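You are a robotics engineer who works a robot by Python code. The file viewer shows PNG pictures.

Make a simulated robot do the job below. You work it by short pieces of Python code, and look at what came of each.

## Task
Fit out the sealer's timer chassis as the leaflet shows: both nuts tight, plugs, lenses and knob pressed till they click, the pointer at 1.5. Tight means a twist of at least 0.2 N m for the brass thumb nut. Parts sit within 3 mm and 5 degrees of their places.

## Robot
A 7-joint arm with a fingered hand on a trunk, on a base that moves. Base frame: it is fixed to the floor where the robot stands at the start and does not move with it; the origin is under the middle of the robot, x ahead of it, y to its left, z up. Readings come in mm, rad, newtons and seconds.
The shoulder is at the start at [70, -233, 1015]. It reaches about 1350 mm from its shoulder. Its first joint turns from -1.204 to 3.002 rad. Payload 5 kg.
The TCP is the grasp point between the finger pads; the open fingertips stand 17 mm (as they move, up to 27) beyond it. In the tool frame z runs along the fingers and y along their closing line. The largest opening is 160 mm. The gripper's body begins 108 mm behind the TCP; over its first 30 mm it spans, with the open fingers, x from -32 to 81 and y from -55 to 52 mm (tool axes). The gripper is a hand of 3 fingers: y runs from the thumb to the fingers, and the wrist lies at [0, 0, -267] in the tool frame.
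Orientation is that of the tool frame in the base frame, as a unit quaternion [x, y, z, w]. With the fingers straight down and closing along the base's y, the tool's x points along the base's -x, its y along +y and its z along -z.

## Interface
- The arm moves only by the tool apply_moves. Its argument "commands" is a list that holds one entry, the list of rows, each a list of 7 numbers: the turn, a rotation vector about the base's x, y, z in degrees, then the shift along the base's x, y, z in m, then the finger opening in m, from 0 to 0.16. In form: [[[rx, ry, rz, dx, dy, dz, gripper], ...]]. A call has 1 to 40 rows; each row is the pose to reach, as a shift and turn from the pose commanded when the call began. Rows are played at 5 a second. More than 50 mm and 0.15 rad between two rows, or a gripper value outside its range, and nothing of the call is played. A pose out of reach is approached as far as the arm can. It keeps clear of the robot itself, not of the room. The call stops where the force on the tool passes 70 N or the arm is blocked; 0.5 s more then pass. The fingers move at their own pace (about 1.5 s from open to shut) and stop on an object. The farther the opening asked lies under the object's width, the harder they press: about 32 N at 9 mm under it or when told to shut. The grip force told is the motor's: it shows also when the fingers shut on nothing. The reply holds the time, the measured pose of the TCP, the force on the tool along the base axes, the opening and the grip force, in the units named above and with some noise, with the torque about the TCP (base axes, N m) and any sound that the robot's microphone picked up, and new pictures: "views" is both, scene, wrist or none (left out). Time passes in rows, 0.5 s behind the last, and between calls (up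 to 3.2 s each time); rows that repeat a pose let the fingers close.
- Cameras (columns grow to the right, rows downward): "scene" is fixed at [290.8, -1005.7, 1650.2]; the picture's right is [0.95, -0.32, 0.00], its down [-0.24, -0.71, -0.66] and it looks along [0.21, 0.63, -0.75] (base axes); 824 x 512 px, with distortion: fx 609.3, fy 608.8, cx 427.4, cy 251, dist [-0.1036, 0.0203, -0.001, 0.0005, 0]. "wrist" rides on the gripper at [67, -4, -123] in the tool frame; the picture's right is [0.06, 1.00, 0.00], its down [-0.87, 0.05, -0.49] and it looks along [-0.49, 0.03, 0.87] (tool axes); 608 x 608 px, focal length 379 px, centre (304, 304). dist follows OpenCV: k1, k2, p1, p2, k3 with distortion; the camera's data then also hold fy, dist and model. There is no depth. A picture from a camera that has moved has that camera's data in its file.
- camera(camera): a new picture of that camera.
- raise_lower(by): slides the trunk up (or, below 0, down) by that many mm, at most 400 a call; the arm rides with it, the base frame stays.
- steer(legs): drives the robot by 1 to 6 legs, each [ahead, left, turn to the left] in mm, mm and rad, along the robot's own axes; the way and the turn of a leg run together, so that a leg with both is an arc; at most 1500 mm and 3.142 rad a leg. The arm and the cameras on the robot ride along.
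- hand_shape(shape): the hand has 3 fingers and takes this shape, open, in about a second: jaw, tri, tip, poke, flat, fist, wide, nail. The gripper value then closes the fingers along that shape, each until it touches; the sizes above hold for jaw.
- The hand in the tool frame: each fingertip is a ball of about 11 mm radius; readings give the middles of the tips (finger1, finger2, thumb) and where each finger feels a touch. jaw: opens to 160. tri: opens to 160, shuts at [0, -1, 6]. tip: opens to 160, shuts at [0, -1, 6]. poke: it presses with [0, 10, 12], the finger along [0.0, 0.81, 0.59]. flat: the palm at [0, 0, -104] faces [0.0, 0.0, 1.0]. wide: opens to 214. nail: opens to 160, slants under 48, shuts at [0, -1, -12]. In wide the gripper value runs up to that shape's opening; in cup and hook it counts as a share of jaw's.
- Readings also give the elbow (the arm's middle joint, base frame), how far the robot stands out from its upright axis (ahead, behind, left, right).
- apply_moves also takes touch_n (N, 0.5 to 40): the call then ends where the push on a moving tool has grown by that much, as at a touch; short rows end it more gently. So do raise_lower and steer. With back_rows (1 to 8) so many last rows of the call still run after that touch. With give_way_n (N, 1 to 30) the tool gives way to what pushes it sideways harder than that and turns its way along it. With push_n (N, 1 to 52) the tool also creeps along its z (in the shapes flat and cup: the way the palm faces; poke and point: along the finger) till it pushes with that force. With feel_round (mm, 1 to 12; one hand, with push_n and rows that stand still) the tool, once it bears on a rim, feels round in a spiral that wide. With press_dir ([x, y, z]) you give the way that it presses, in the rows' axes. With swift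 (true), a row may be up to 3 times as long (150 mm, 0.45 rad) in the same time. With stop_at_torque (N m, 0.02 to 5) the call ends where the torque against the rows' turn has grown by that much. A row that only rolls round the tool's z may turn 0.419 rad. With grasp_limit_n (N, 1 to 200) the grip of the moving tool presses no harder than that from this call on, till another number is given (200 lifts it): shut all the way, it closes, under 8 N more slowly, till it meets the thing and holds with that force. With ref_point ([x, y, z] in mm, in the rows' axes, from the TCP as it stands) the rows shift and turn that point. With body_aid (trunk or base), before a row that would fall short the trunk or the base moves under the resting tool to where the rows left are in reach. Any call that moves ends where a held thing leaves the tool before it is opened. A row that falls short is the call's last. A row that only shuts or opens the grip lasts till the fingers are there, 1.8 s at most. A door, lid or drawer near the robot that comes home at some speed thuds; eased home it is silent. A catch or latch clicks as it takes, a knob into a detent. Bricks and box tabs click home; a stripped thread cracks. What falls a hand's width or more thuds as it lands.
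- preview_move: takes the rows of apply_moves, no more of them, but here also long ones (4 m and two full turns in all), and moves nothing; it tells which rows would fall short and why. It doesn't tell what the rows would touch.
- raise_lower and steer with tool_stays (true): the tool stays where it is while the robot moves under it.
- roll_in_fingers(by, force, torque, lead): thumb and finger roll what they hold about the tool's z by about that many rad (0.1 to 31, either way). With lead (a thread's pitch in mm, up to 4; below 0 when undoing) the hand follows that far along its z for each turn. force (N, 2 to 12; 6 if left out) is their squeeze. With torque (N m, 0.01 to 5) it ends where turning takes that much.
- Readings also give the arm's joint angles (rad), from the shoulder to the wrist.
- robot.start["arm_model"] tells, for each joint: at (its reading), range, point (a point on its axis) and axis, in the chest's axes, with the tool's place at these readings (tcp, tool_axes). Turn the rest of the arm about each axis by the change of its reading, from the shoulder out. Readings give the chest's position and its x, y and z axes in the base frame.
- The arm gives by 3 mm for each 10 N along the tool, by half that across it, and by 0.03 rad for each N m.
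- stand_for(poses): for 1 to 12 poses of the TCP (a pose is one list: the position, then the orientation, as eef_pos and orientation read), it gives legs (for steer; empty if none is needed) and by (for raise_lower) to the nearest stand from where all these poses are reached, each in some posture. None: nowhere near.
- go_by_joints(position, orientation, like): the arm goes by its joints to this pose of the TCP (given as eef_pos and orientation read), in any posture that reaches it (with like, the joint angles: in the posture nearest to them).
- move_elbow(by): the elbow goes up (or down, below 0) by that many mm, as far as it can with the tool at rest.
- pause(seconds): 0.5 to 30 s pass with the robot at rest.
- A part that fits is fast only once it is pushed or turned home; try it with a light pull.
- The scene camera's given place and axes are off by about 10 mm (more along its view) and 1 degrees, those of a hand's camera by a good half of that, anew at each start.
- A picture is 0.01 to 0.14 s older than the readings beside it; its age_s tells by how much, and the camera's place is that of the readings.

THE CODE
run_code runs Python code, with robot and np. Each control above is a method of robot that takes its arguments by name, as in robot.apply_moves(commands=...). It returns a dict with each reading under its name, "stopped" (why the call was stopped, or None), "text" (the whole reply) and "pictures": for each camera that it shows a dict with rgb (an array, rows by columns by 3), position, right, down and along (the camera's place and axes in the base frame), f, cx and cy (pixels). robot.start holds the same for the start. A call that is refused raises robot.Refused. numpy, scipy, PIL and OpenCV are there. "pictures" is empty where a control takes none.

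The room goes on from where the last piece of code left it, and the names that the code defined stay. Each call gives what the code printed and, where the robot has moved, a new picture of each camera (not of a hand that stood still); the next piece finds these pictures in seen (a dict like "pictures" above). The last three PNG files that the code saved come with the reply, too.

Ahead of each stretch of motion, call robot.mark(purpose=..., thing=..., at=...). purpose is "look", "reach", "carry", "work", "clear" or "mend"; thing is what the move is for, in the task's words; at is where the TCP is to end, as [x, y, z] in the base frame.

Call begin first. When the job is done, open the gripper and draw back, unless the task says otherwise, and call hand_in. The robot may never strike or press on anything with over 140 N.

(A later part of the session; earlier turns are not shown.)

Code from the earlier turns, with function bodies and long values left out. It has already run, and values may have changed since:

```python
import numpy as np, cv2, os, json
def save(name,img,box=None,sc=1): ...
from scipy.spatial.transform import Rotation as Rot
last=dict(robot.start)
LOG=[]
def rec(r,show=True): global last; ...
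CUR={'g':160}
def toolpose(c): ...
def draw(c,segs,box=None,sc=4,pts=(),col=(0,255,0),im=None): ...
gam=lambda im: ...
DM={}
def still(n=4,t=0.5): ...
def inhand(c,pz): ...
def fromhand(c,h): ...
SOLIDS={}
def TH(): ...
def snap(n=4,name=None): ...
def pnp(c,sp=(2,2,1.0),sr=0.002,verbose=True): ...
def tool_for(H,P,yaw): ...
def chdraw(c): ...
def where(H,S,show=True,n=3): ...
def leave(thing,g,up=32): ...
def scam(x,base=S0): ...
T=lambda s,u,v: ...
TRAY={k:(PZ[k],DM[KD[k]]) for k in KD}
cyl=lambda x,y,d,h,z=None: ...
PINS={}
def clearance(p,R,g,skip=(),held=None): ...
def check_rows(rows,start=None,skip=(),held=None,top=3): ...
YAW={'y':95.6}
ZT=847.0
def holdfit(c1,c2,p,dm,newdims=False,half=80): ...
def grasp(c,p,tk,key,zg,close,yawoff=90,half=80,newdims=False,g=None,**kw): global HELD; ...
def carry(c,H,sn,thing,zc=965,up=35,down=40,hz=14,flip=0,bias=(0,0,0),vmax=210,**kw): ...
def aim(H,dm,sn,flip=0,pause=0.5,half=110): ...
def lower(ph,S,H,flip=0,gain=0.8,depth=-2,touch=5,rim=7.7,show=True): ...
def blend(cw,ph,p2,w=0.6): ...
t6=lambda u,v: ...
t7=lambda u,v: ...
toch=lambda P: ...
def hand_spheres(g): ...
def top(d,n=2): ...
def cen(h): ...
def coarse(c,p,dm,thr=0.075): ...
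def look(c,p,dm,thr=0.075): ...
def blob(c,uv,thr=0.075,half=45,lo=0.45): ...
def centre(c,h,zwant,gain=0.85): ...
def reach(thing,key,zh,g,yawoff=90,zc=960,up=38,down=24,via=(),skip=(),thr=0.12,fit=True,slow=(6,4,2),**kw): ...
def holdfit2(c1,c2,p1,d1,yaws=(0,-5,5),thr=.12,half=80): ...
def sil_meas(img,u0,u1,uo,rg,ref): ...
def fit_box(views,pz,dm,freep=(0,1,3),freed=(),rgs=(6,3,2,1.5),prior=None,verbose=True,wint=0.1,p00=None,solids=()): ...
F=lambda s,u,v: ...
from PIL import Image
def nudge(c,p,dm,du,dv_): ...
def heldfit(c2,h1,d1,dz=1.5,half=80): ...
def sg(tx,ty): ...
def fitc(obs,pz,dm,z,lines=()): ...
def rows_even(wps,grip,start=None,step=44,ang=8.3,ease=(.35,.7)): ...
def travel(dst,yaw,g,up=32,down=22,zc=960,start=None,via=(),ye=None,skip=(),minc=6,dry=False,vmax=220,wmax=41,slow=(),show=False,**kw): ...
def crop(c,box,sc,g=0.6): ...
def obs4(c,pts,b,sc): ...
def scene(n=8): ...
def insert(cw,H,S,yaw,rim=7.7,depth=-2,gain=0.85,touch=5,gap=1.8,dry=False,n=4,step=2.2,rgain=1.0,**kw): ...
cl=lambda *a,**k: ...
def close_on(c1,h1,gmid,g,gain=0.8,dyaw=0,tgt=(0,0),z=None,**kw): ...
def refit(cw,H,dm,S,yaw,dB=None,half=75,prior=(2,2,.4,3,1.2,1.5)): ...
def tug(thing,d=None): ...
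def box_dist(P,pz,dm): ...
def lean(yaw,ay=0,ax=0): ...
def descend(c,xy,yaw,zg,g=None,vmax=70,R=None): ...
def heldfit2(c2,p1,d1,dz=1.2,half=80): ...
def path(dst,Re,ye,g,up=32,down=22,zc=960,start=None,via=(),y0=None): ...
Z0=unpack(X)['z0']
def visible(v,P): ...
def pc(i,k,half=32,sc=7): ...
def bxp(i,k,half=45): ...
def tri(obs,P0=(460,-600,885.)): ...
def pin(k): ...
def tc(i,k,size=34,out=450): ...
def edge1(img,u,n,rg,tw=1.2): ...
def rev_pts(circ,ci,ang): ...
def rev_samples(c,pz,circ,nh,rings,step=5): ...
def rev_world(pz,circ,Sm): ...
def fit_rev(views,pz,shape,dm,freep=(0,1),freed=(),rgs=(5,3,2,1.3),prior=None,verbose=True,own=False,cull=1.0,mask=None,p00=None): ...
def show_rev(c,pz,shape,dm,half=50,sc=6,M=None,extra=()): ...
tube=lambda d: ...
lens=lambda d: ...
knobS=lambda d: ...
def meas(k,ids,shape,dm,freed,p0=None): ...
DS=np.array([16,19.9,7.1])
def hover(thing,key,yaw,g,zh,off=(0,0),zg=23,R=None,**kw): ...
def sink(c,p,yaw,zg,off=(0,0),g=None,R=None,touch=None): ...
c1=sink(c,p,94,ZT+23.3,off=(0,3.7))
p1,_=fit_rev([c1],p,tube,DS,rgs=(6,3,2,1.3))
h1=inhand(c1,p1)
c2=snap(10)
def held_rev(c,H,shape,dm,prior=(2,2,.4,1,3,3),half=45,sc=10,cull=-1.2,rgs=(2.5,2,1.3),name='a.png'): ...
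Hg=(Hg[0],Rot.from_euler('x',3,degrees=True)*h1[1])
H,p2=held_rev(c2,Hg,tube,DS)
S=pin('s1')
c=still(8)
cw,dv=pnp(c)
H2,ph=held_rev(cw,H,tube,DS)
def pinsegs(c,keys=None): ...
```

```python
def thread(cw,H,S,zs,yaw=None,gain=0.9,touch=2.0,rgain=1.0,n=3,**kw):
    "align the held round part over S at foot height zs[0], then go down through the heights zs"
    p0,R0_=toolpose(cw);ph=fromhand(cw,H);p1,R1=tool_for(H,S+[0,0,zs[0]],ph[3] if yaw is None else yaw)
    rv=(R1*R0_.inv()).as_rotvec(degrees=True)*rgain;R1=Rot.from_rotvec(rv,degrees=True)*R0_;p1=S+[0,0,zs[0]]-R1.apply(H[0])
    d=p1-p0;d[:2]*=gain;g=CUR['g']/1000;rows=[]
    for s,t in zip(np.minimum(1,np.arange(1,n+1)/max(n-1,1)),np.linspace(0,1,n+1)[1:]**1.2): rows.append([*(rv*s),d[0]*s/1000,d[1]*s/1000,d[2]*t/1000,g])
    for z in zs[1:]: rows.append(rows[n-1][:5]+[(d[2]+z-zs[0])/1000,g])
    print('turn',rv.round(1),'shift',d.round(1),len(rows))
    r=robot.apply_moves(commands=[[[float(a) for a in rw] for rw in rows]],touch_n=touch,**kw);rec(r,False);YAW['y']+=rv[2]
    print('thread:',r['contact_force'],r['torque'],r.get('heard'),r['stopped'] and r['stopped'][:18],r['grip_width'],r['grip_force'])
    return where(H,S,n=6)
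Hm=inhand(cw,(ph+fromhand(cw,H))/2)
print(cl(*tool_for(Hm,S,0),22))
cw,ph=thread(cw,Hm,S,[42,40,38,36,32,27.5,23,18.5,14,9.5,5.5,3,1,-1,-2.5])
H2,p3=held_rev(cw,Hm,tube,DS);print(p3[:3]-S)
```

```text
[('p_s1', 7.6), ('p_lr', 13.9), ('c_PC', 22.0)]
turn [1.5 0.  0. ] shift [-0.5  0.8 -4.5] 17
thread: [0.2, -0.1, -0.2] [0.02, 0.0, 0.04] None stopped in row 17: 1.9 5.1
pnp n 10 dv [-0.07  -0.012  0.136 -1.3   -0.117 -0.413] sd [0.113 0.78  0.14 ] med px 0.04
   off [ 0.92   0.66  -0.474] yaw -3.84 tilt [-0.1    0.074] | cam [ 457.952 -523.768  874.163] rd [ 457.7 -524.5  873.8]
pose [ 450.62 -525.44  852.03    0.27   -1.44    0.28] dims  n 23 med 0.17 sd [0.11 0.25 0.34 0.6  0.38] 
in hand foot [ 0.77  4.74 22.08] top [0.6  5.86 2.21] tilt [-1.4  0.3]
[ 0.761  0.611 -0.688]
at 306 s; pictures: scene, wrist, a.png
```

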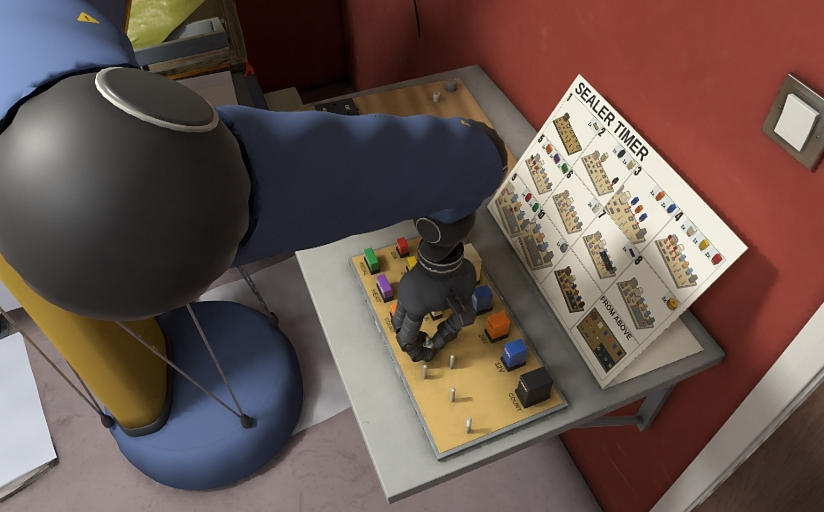

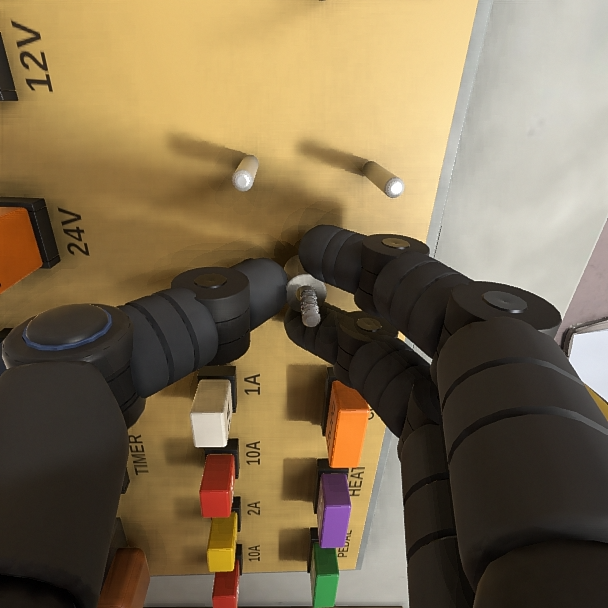

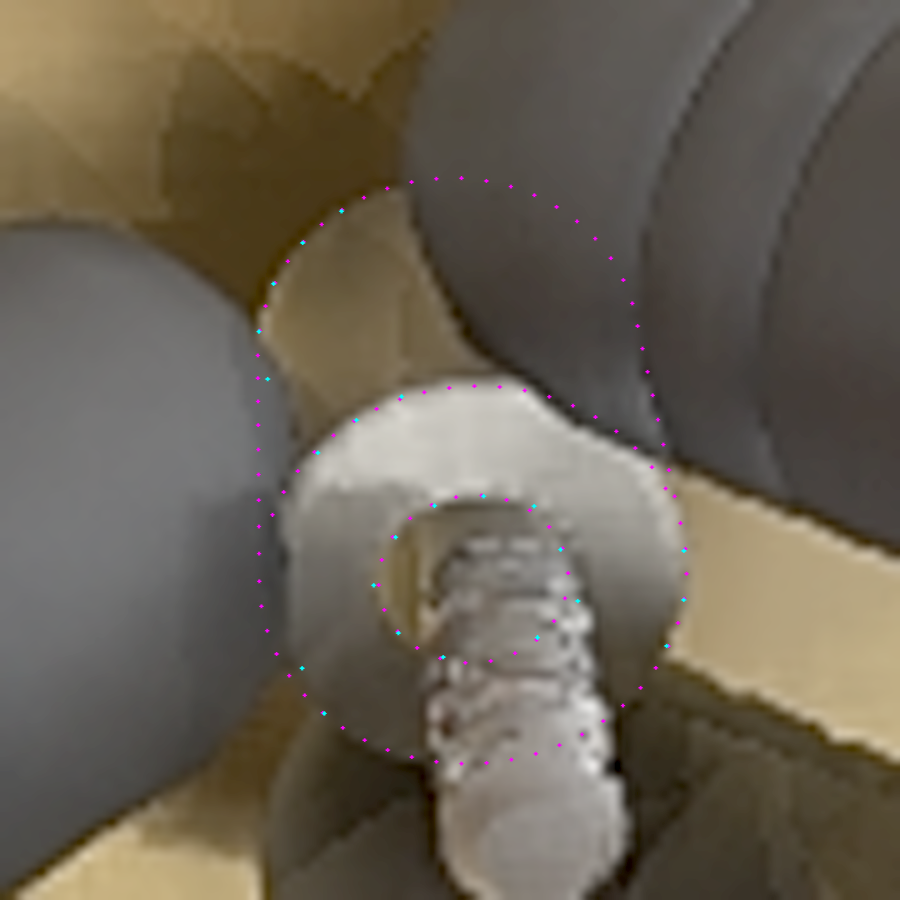

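```python
for k,vs in (('F4',[cw]),('F3',[cw])):
    p_,_=fit_box(vs,SOLIDS[k][0],DM['F'],freep=(0,1,2,3,4,5),rgs=(4,2,1.5),prior=[.3,.3,.4,3,4,4],verbose=False,p00=SOLIDS[k][0]+[0,0,.5,0,0,0]);print(k,(p_-SOLIDS[k][0]).round(1))
HELD=None;SOLIDS['sp1']=cyl(*S[:2],16,20,Z0)
leave('spacer',24)
c=hover('spacer','sp2',94,26,52,off=(0,4.3),up=48,down=22,zc=958,minc=2,vmax=200,via=[(520,-300)],skip=('c_sp1',))
p,_=fit_rev([c],np.r_[TRAY['sp2'][0][:2],ZT,0,0,0],tube,DS,rgs=(8,5,3,2,1.3));save('a.png',show_rev(c,p,tube,DS,70,6,fit_rev.MS[0]))
```

```text
F4 [-0.2 -0.   1.2  1.2  0.4  0.6]
F3 [ 0.5  0.2  1.  -4.3 -3.2 -0.1]
25 rows [('p_s1', 6.8), ('p_lr', 13.6), ('t_sp2', 19.9)] every row is in reach
[690.854 106.418 898.924] [1.445, 0.075, -1.915, 1.422, -1.203, -0.075, -0.34]
pose [687.58 105.76 847.     0.     0.     0.  ] dims  n 42 med 0.25 sd [0.04 0.05]
at 313 s; pictures: scene, wrist, a.png
```

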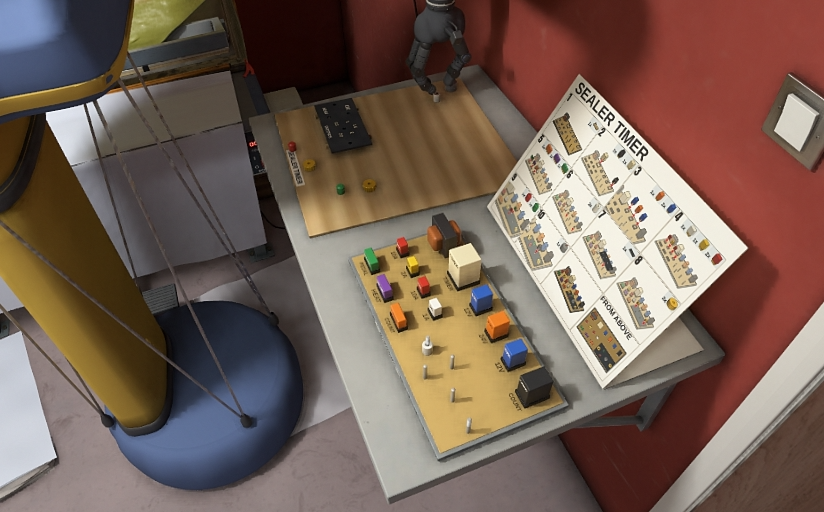

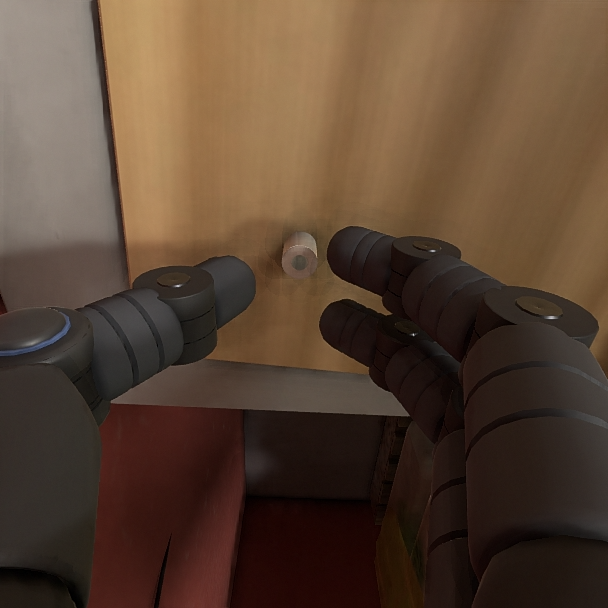

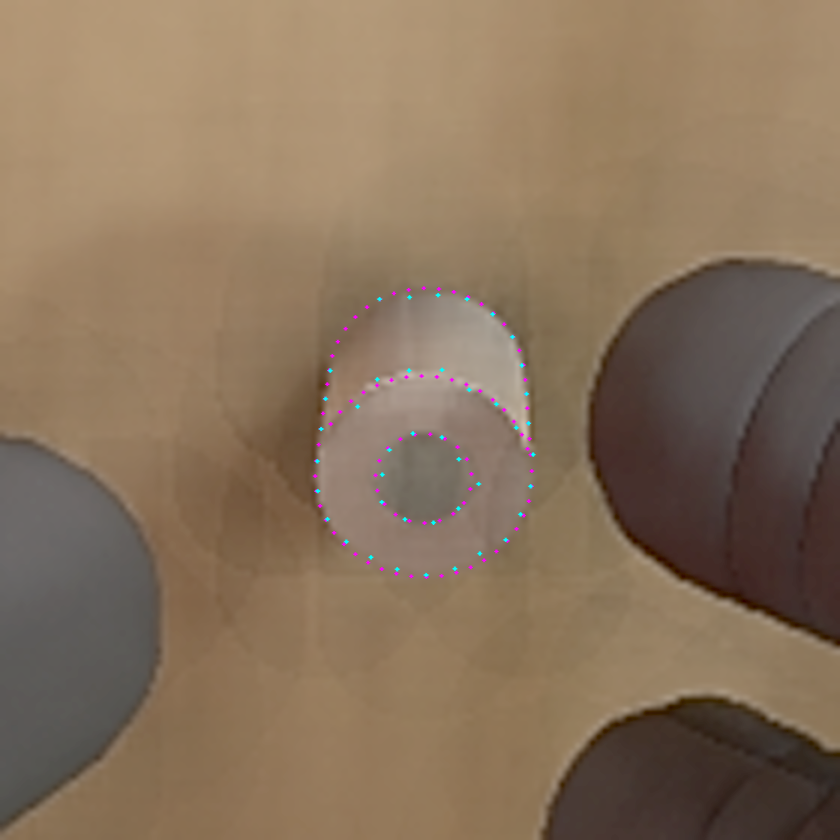

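```python
Hs1=H
c1=sink(c,p,94,ZT+23.0,off=(0,4.3))
p1,_=fit_rev([c1],p,tube,DS,rgs=(6,3,2,1.3));h1=inhand(c1,p1);print(h1[0])
assert np.abs(h1[0][:2]-[0,4.3]).max()<3
c2=close_on(c1,h1,15,0,tgt=(0.0,4.3),z=22.2,grasp_limit_n=6);c2=snap(10)
H,p2=held_rev(c2,(np.array([0.2,4.7,toolpose(c2)[0][2]-ZT-0.1]),Rot.from_euler('x',3,degrees=True)*h1[1]),tube,DS,rgs=(3.5,2.5,2,1.3))
```

```text
sink: [0.5, -0.5, 0.8] None None [[14.7, 23.8, 5.7], [-15.4, 22.6, 5.5], [0.5, -24.9, 5.4]]
pose [687.53 105.85 847.     0.     0.     0.  ] dims  n 53 med 0.14 sd [0.03 0.03] 
[-0.775  4.272 24.178]
close: 3.6 4.7 [0.0, -0.3, -0.5] [[15.5, 11.2, 7.1], [-14.5, 11.5, 6.0], [0.1, -12.1, 4.3]] [[8.1, 6.4, 5.9], [-5.7, 10.4, 5.5], [2.0, -1.7, 4.6]] None
pose [686.11 107.1  847.17  -0.2    2.67  -1.72] dims  n 21 med 0.26 sd [0.14 0.32 0.37 0.73 0.48] 
in hand foot [ 0.08  4.75 21.72] top [0.97 5.37 1.85] tilt [ 2.7 -1.7]
at 316 s; pictures: scene, wrist, a.png
```

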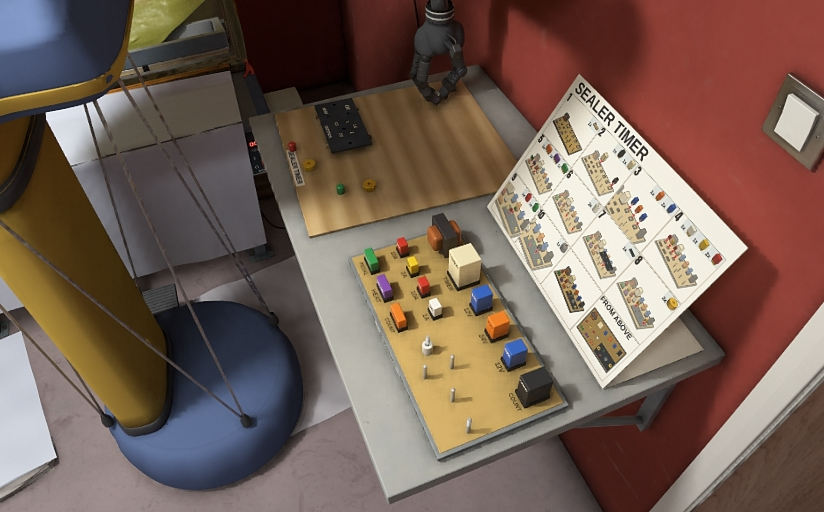

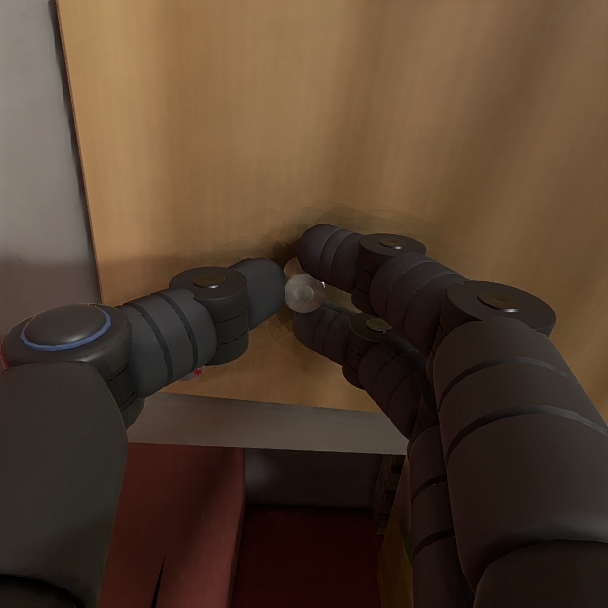

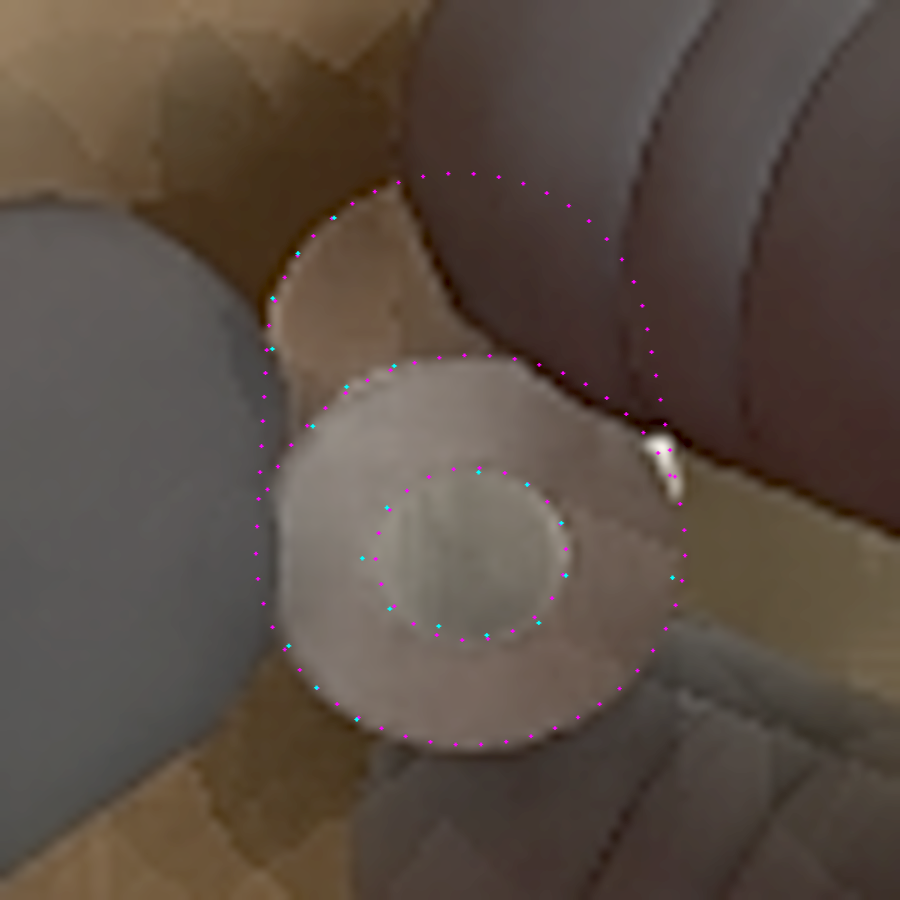

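```python
pq=p2.copy();pq[4]=0.6;pq[1]-=0.35;pq[5]=-2.3;H=inhand(c2,pq)
HELD=(H,np.array([16,16,0,20.]));TRAY.pop('sp2');S=pin('s2')
r=carry(c2,H,S,'spacer',zc=960,up=30,down=24,hz=47,flip=-TH(),slow=(6,4,3,2),minc=5,vmax=210,via=[(530,-300)])
c=still(8);cw,dv=pnp(c);H2,ph=held_rev(cw,H,tube,DS);print('by grip',fromhand(cw,H)[:3]-S,'by picture',ph[:3]-S,last['fingertips'],last['grip_force'],last['joint angles'])
save('b.png',gam(draw(cw,chdraw(cw)+pinsegs(cw),(130,120,460,560),3)))
```

```text
28 rows [('p_s2', 7.0), ('t_knob', 22.0), ('c_TIMER', 29.2)] every row is in reach
pnp n 25 dv [-0.072 -0.003 -0.037 -0.71  -0.163 -0.838] sd [0.285 0.089 0.36 ] med px 0.07
pose [ 463.62 -673.61  897.64    0.29   -0.83   -0.43] dims  n 19 med 0.13 sd [0.12 0.31 0.36 0.73 0.42] 
in hand foot [ 0.64  4.42 21.88] top [0.59 5.33 2.  ] tilt [-0.8 -0.4]
by grip [ 2.859 -1.461 45.089] by picture [ 3.215 -1.649 44.925] [[14.4, 11.5, 6.2], [-14.5, 11.5, 6.0], [-0.6, -11.7, 4.2]] 4.4 [1.576, 1.36, -2.068, 1.785, -1.129, -0.106, -1.295]
at 323 s; pictures: scene, wrist, a.png, b.png
```

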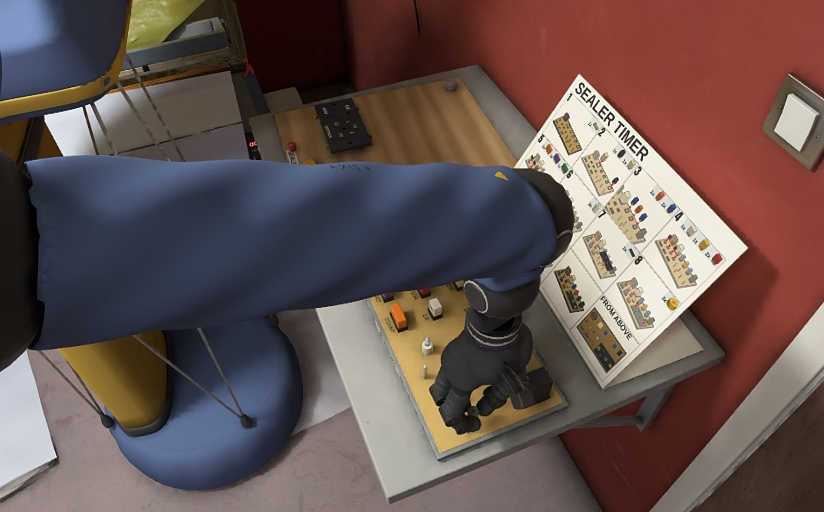

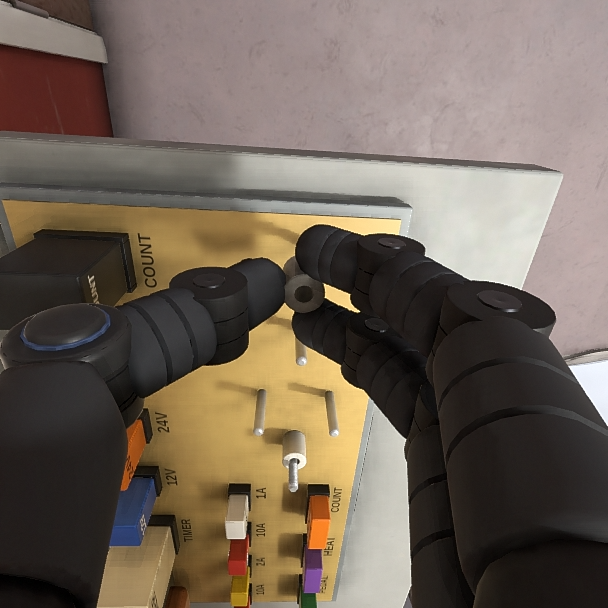

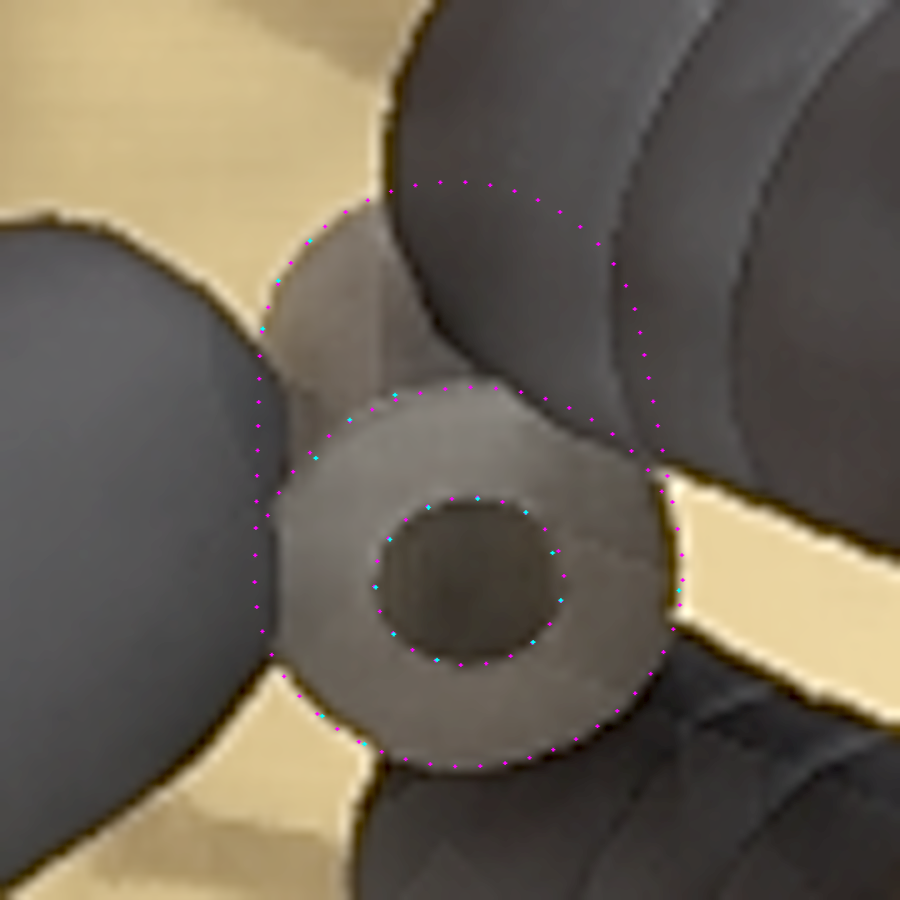

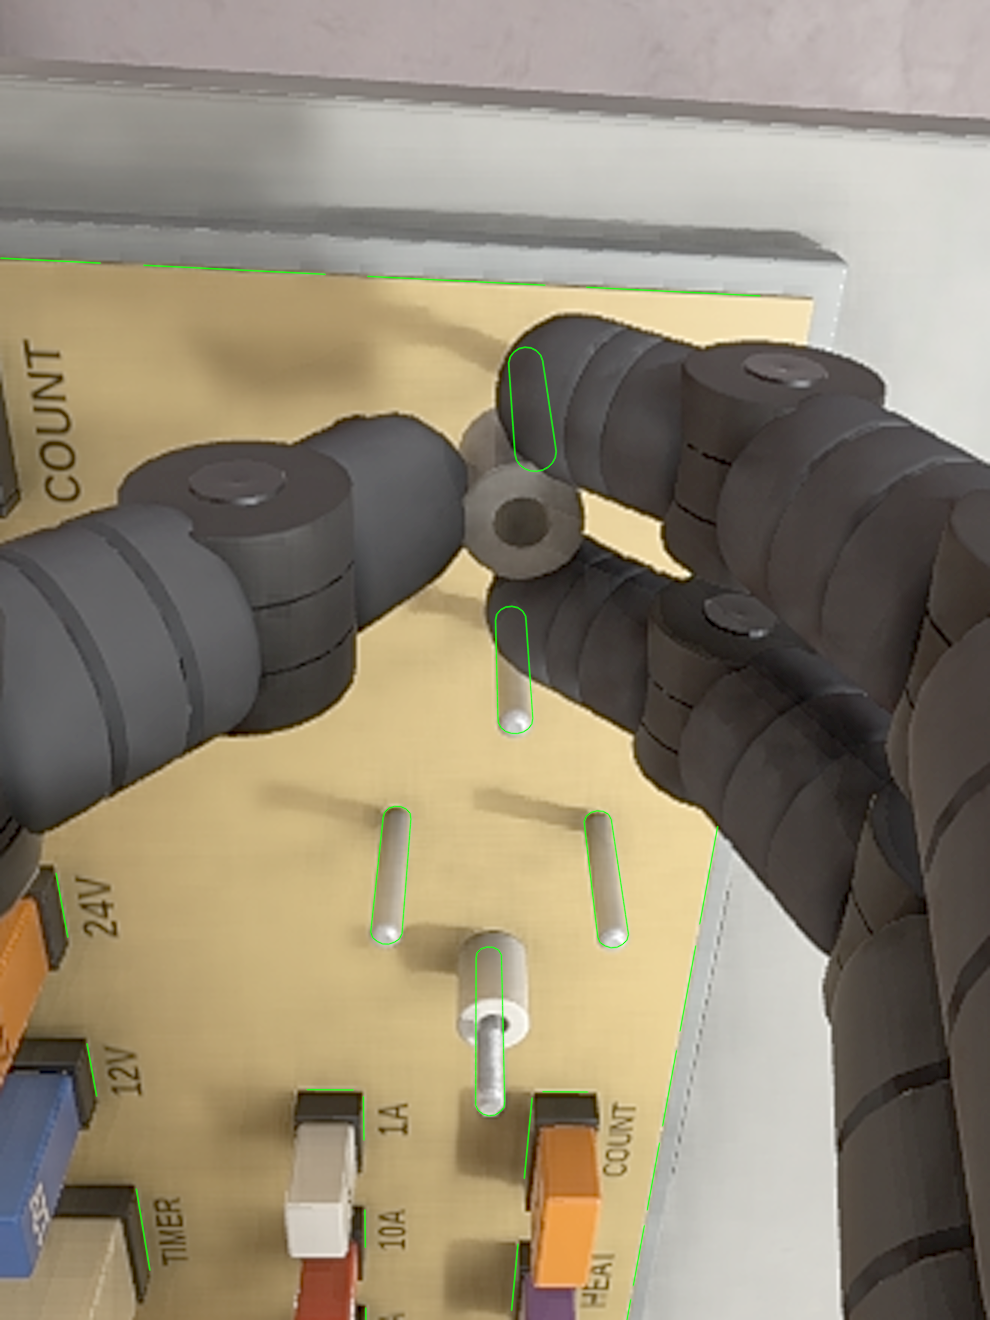

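```python
Hm=inhand(cw,(ph+fromhand(cw,H))/2)
cw,ph=thread(cw,Hm,S,[42,40,38,36,32,27.5,23,18.5,14,9.5,5.5,3,1,-1,-2.5],n=4,gain=0.88,rgain=0)
H2,p3=held_rev(cw,Hm,tube,DS);print(p3[:3]-S)
```

```text
turn [0. 0. 0.] shift [-2.7  1.4 -3. ] 18
thread: [0.7, 0.2, 1.1] [0.0, 0.0, 0.01] None stopped in row 8:  2.7 5.6
pnp n 25 dv [-0.093  0.011  0.01   0.737 -0.818 -1.497] sd [0.234 0.091 0.355] med px 0.08
   off [-2.268  0.447 39.044] yaw -3.82 tilt [-0.575 -0.169] | cam [ 462.796 -669.492  914.85 ] rd [ 464.2 -670.9  914.2]
pose [ 457.98 -671.25  891.75    0.29   -0.21    0.94] dims  n 23 med 0.12 sd [0.12 0.3  0.34 0.71 0.41] 
in hand foot [ 0.25  4.74 21.82] top [0.46 5.21 1.92] tilt [-0.2  0.9]
[-2.429  0.718 39.029]
at 325 s; pictures: scene, wrist, a.png
```

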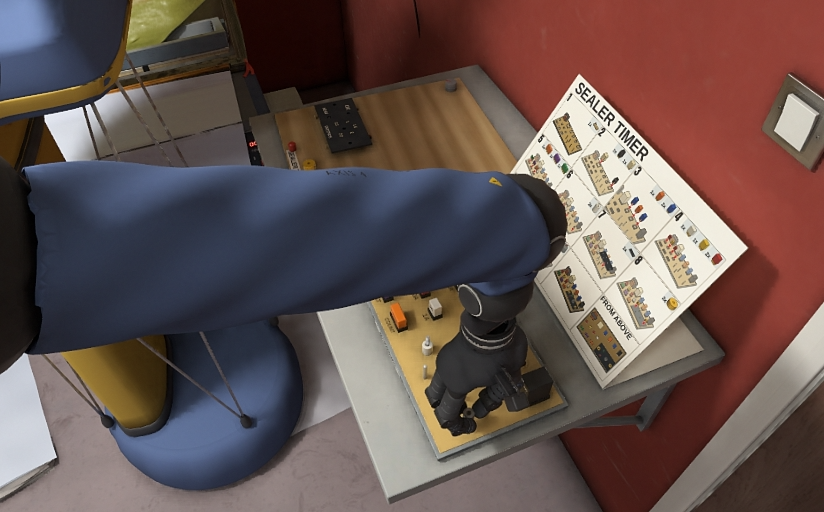

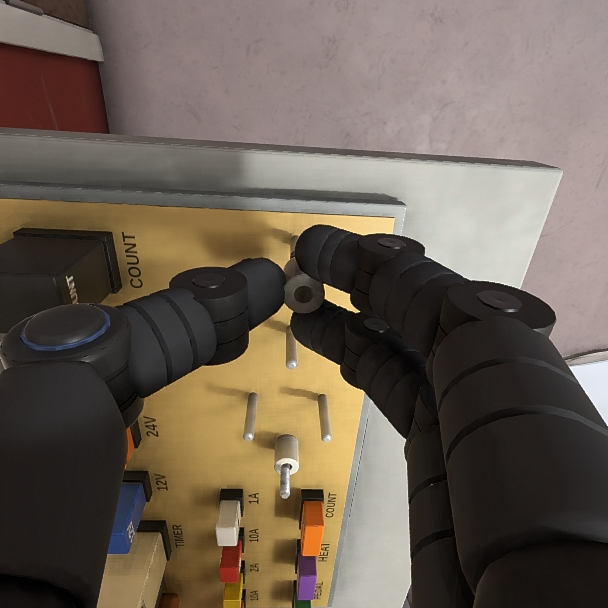

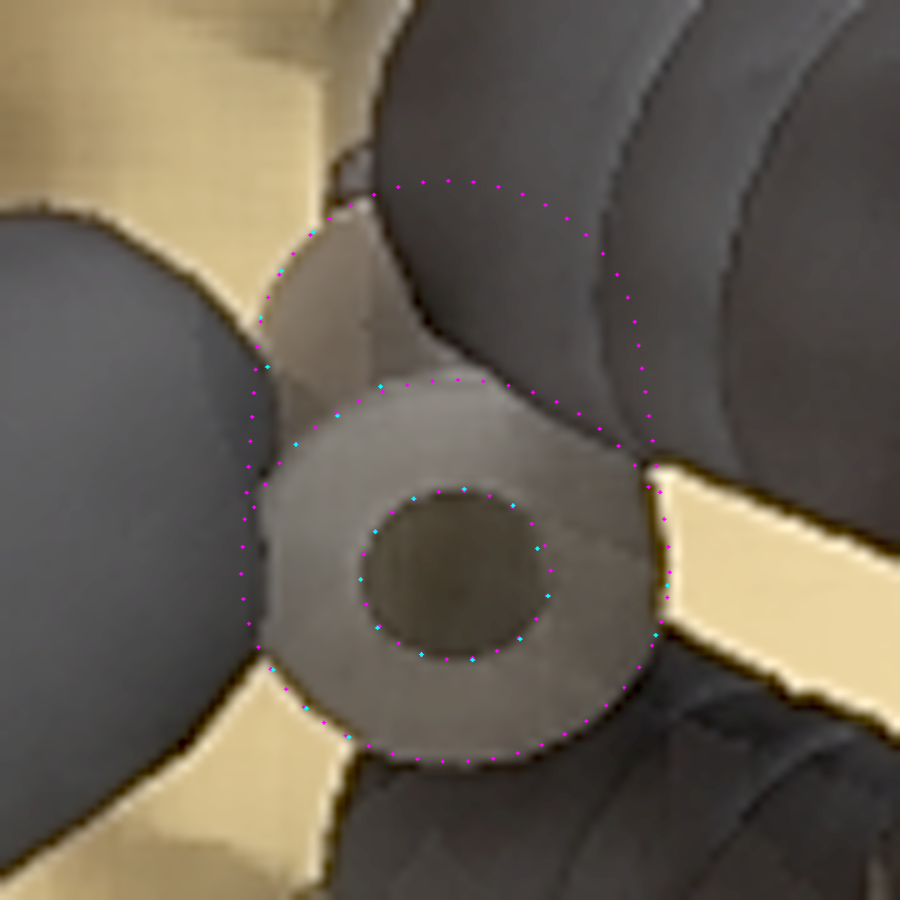

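```python
Hm=inhand(cw,(p3+fromhand(cw,Hm))/2)
cw,ph=thread(cw,Hm,S,[40.3,39,37.5,35.5,32,27.5,23,18.5,14,9.5,5.5,3,1,-1,-2.5],n=3,gain=0.9,rgain=0)
H2,p3=held_rev(cw,Hm,tube,DS);print(p3[:3]-S)
```

```text
turn [ 0. -0. -0.] shift [ 2.1 -0.5  1.3] 17
thread: [-0.8, 1.2, 0.2] [-0.02, 0.03, 0.02] None stopped in row 10: 2.6 4.8
pnp n 20 dv [-0.048  0.022 -0.01  -0.399  0.264 -0.425] sd [0.289 0.107 0.386] med px 0.08
   off [ 0.65  -0.503 28.655] yaw -3.84 tilt [-0.384  0.339] | cam [ 466.913 -671.665  903.399] rd [ 467.5 -671.1  902.7]
pose [ 460.3  -672.51  881.12    0.28   -1.24    1.75] dims  n 23 med 0.13 sd [0.12 0.3  0.35 0.71 0.4 ] 
in hand foot [ 0.38  5.42 22.09] top [0.24 5.56 2.19] tilt [-1.2  1.7]
[-0.108 -0.548 28.404]
at 327 s; pictures: scene, wrist, a.png
```

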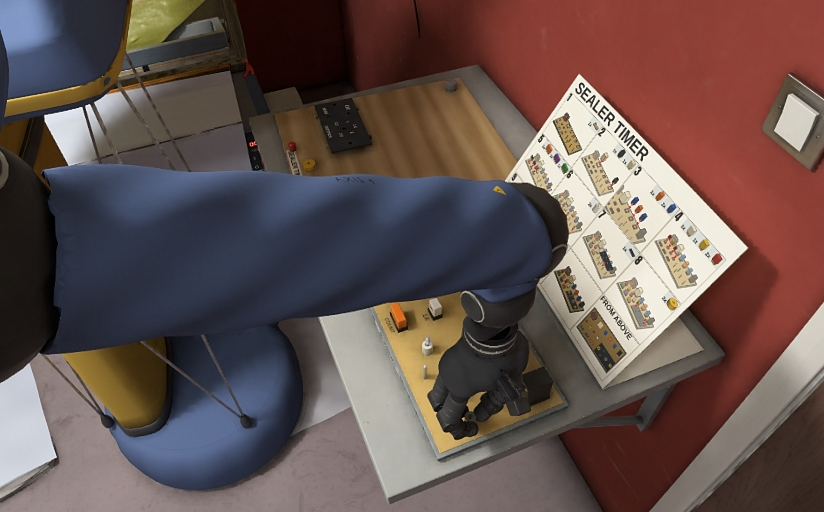

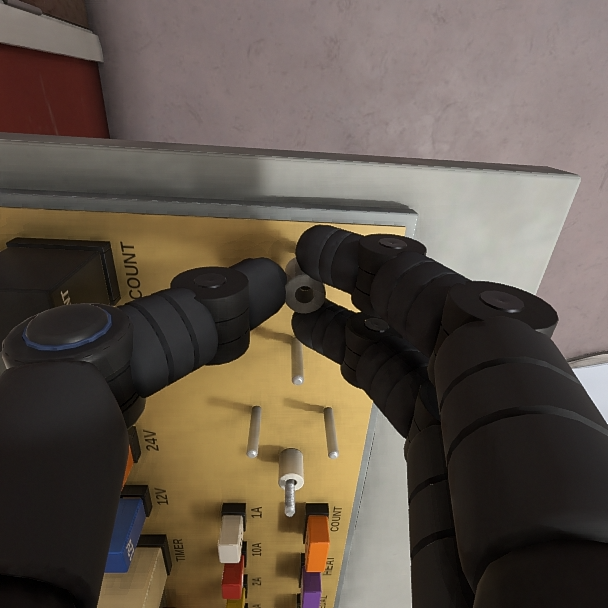

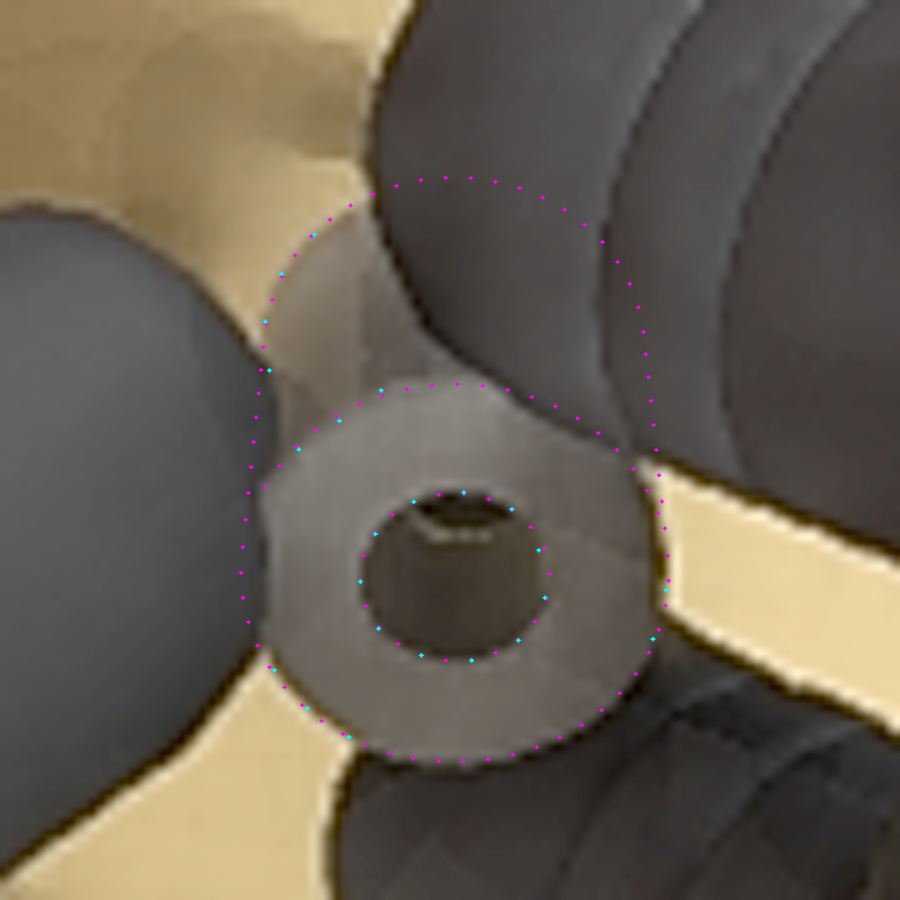

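```python
d=[(-.3,.3,-3),(-.6,.6,-7.5),(-.7,.7,-12),(-.7,.7,-16.5),(-.7,.7,-21),(-.7,.7,-24.5),(-.7,.7,-27),(-.7,.7,-29),(-.7,.7,-30.5)]
r=robot.apply_moves(commands=[[[0,0,0,x/1000,y/1000,z/1000,0] for x,y,z in d]],touch_n=3.5);rec(r,False);print(r['contact_force'],r['stopped'])
cw,ph=where(Hm,S,n=6)
H2,p3=held_rev(cw,Hm,tube,DS);print(p3[:3]-S)
```

```text
[-0.4, 0.6, 1.5] stopped in row 9: the force on the tool changed by as much as was asked; the commanded pose now lies on the row's line, as far along as the tool got
pnp n 11 dv [-0.128 -0.048 -0.004  0.847 -0.924 -1.296] sd [0.429 0.245 0.663] med px 0.06
   off [ 0.397  0.156 -0.993] yaw -3.77 tilt [-0.463  0.369] | cam [ 465.425 -669.78   874.623] rd [ 467.1 -671.3  874.8]
pose [ 460.54 -671.4   851.69    0.35    0.46   -0.61] dims  n 23 med 0.16 sd [0.12 0.3  0.36 0.7  0.41] 
in hand foot [-0.03  4.9  21.85] top [0.39 5.92 1.98] tilt [ 0.5 -0.6]
[ 0.131  0.564 -1.029]
at 330 s; pictures: scene, wrist, a.png
```

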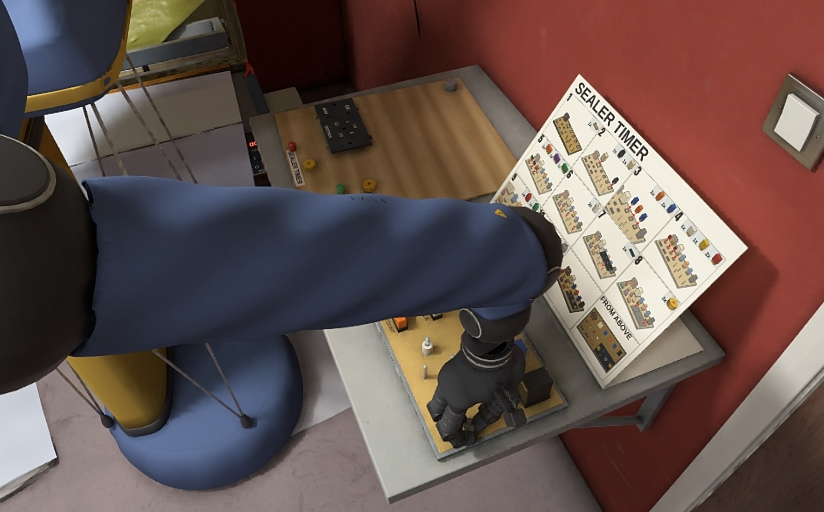

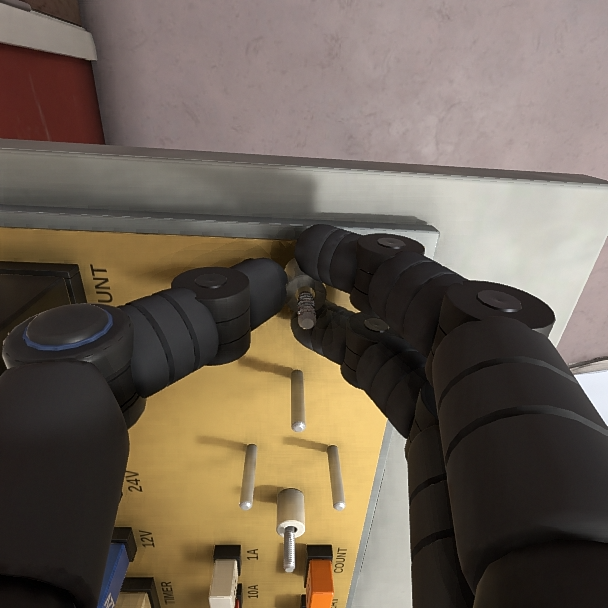

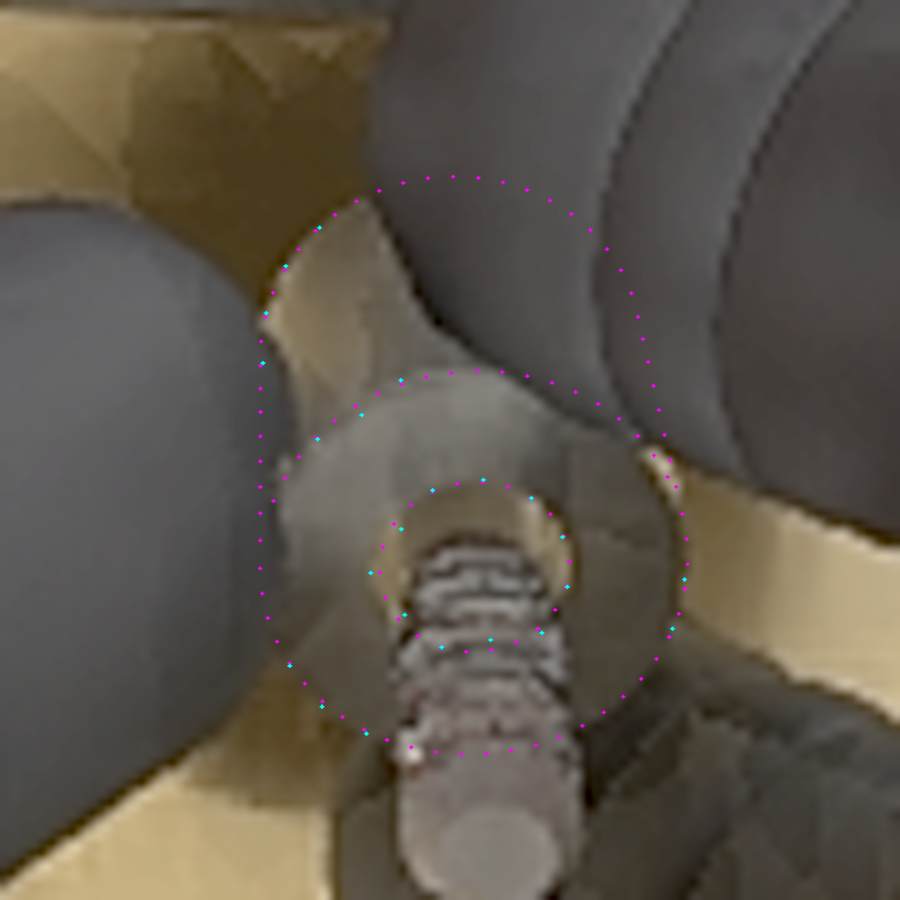

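```python
HELD=None;SOLIDS['sp2']=cyl(*S[:2],16,20,Z0)
seenG={}
for l in LOG:
    if 'fingertips' in l: seenG.setdefault(int(l['grip_width']//6*6),[]).append(np.array(l['fingertips'])[:,2])
print({k:np.mean(v,0).round(1).tolist() for k,v in sorted(seenG.items())})
leave('spacer',24)
c=hover('panel','panel',90,106,62,zg=27,up=48,down=20,zc=945,minc=2,vmax=210,skip=('c_sp2',),grasp_limit_n=200)
print(last['fingertips'])
Image.fromarray(np.clip(255*(c['rgb']/255.)**0.6,0,255).astype(np.uint8)).resize((1216,1216),Image.BICUBIC).save('a.png')
```

```text
{0: [6.2, 5.8, 4.5], 6: [5.7, 5.5, 3.7], 12: [6.7, 5.6, 3.7], 18: [5.9, 7.0, 4.9], 24: [5.5, 5.8, 4.0], 30: [6.2, 6.5, 4.8], 36: [6.1, 6.0, 4.2], 42: [6.4, 6.1, 4.6], 48: [5.6, 6.2, 5.3], 54: [6.4, 5.7, 4.3], 60: [6.6, 6.2, 5.1], 156: [5.7, 5.9, 4.9]}
26 rows [('p_s2', 9.2), ('c_COUNT', 19.9), ('p_kn', 27.3)] every row is in reach
[455.805  75.69  910.467] [1.473, 0.141, -2.007, 1.993, -1.189, -0.271, 0.194]
[[14.8, 63.0, 7.2], [-15.0, 63.5, 7.5], [-0.3, -64.9, 3.6]]
at 338 s; pictures: scene, wrist, a.png
```

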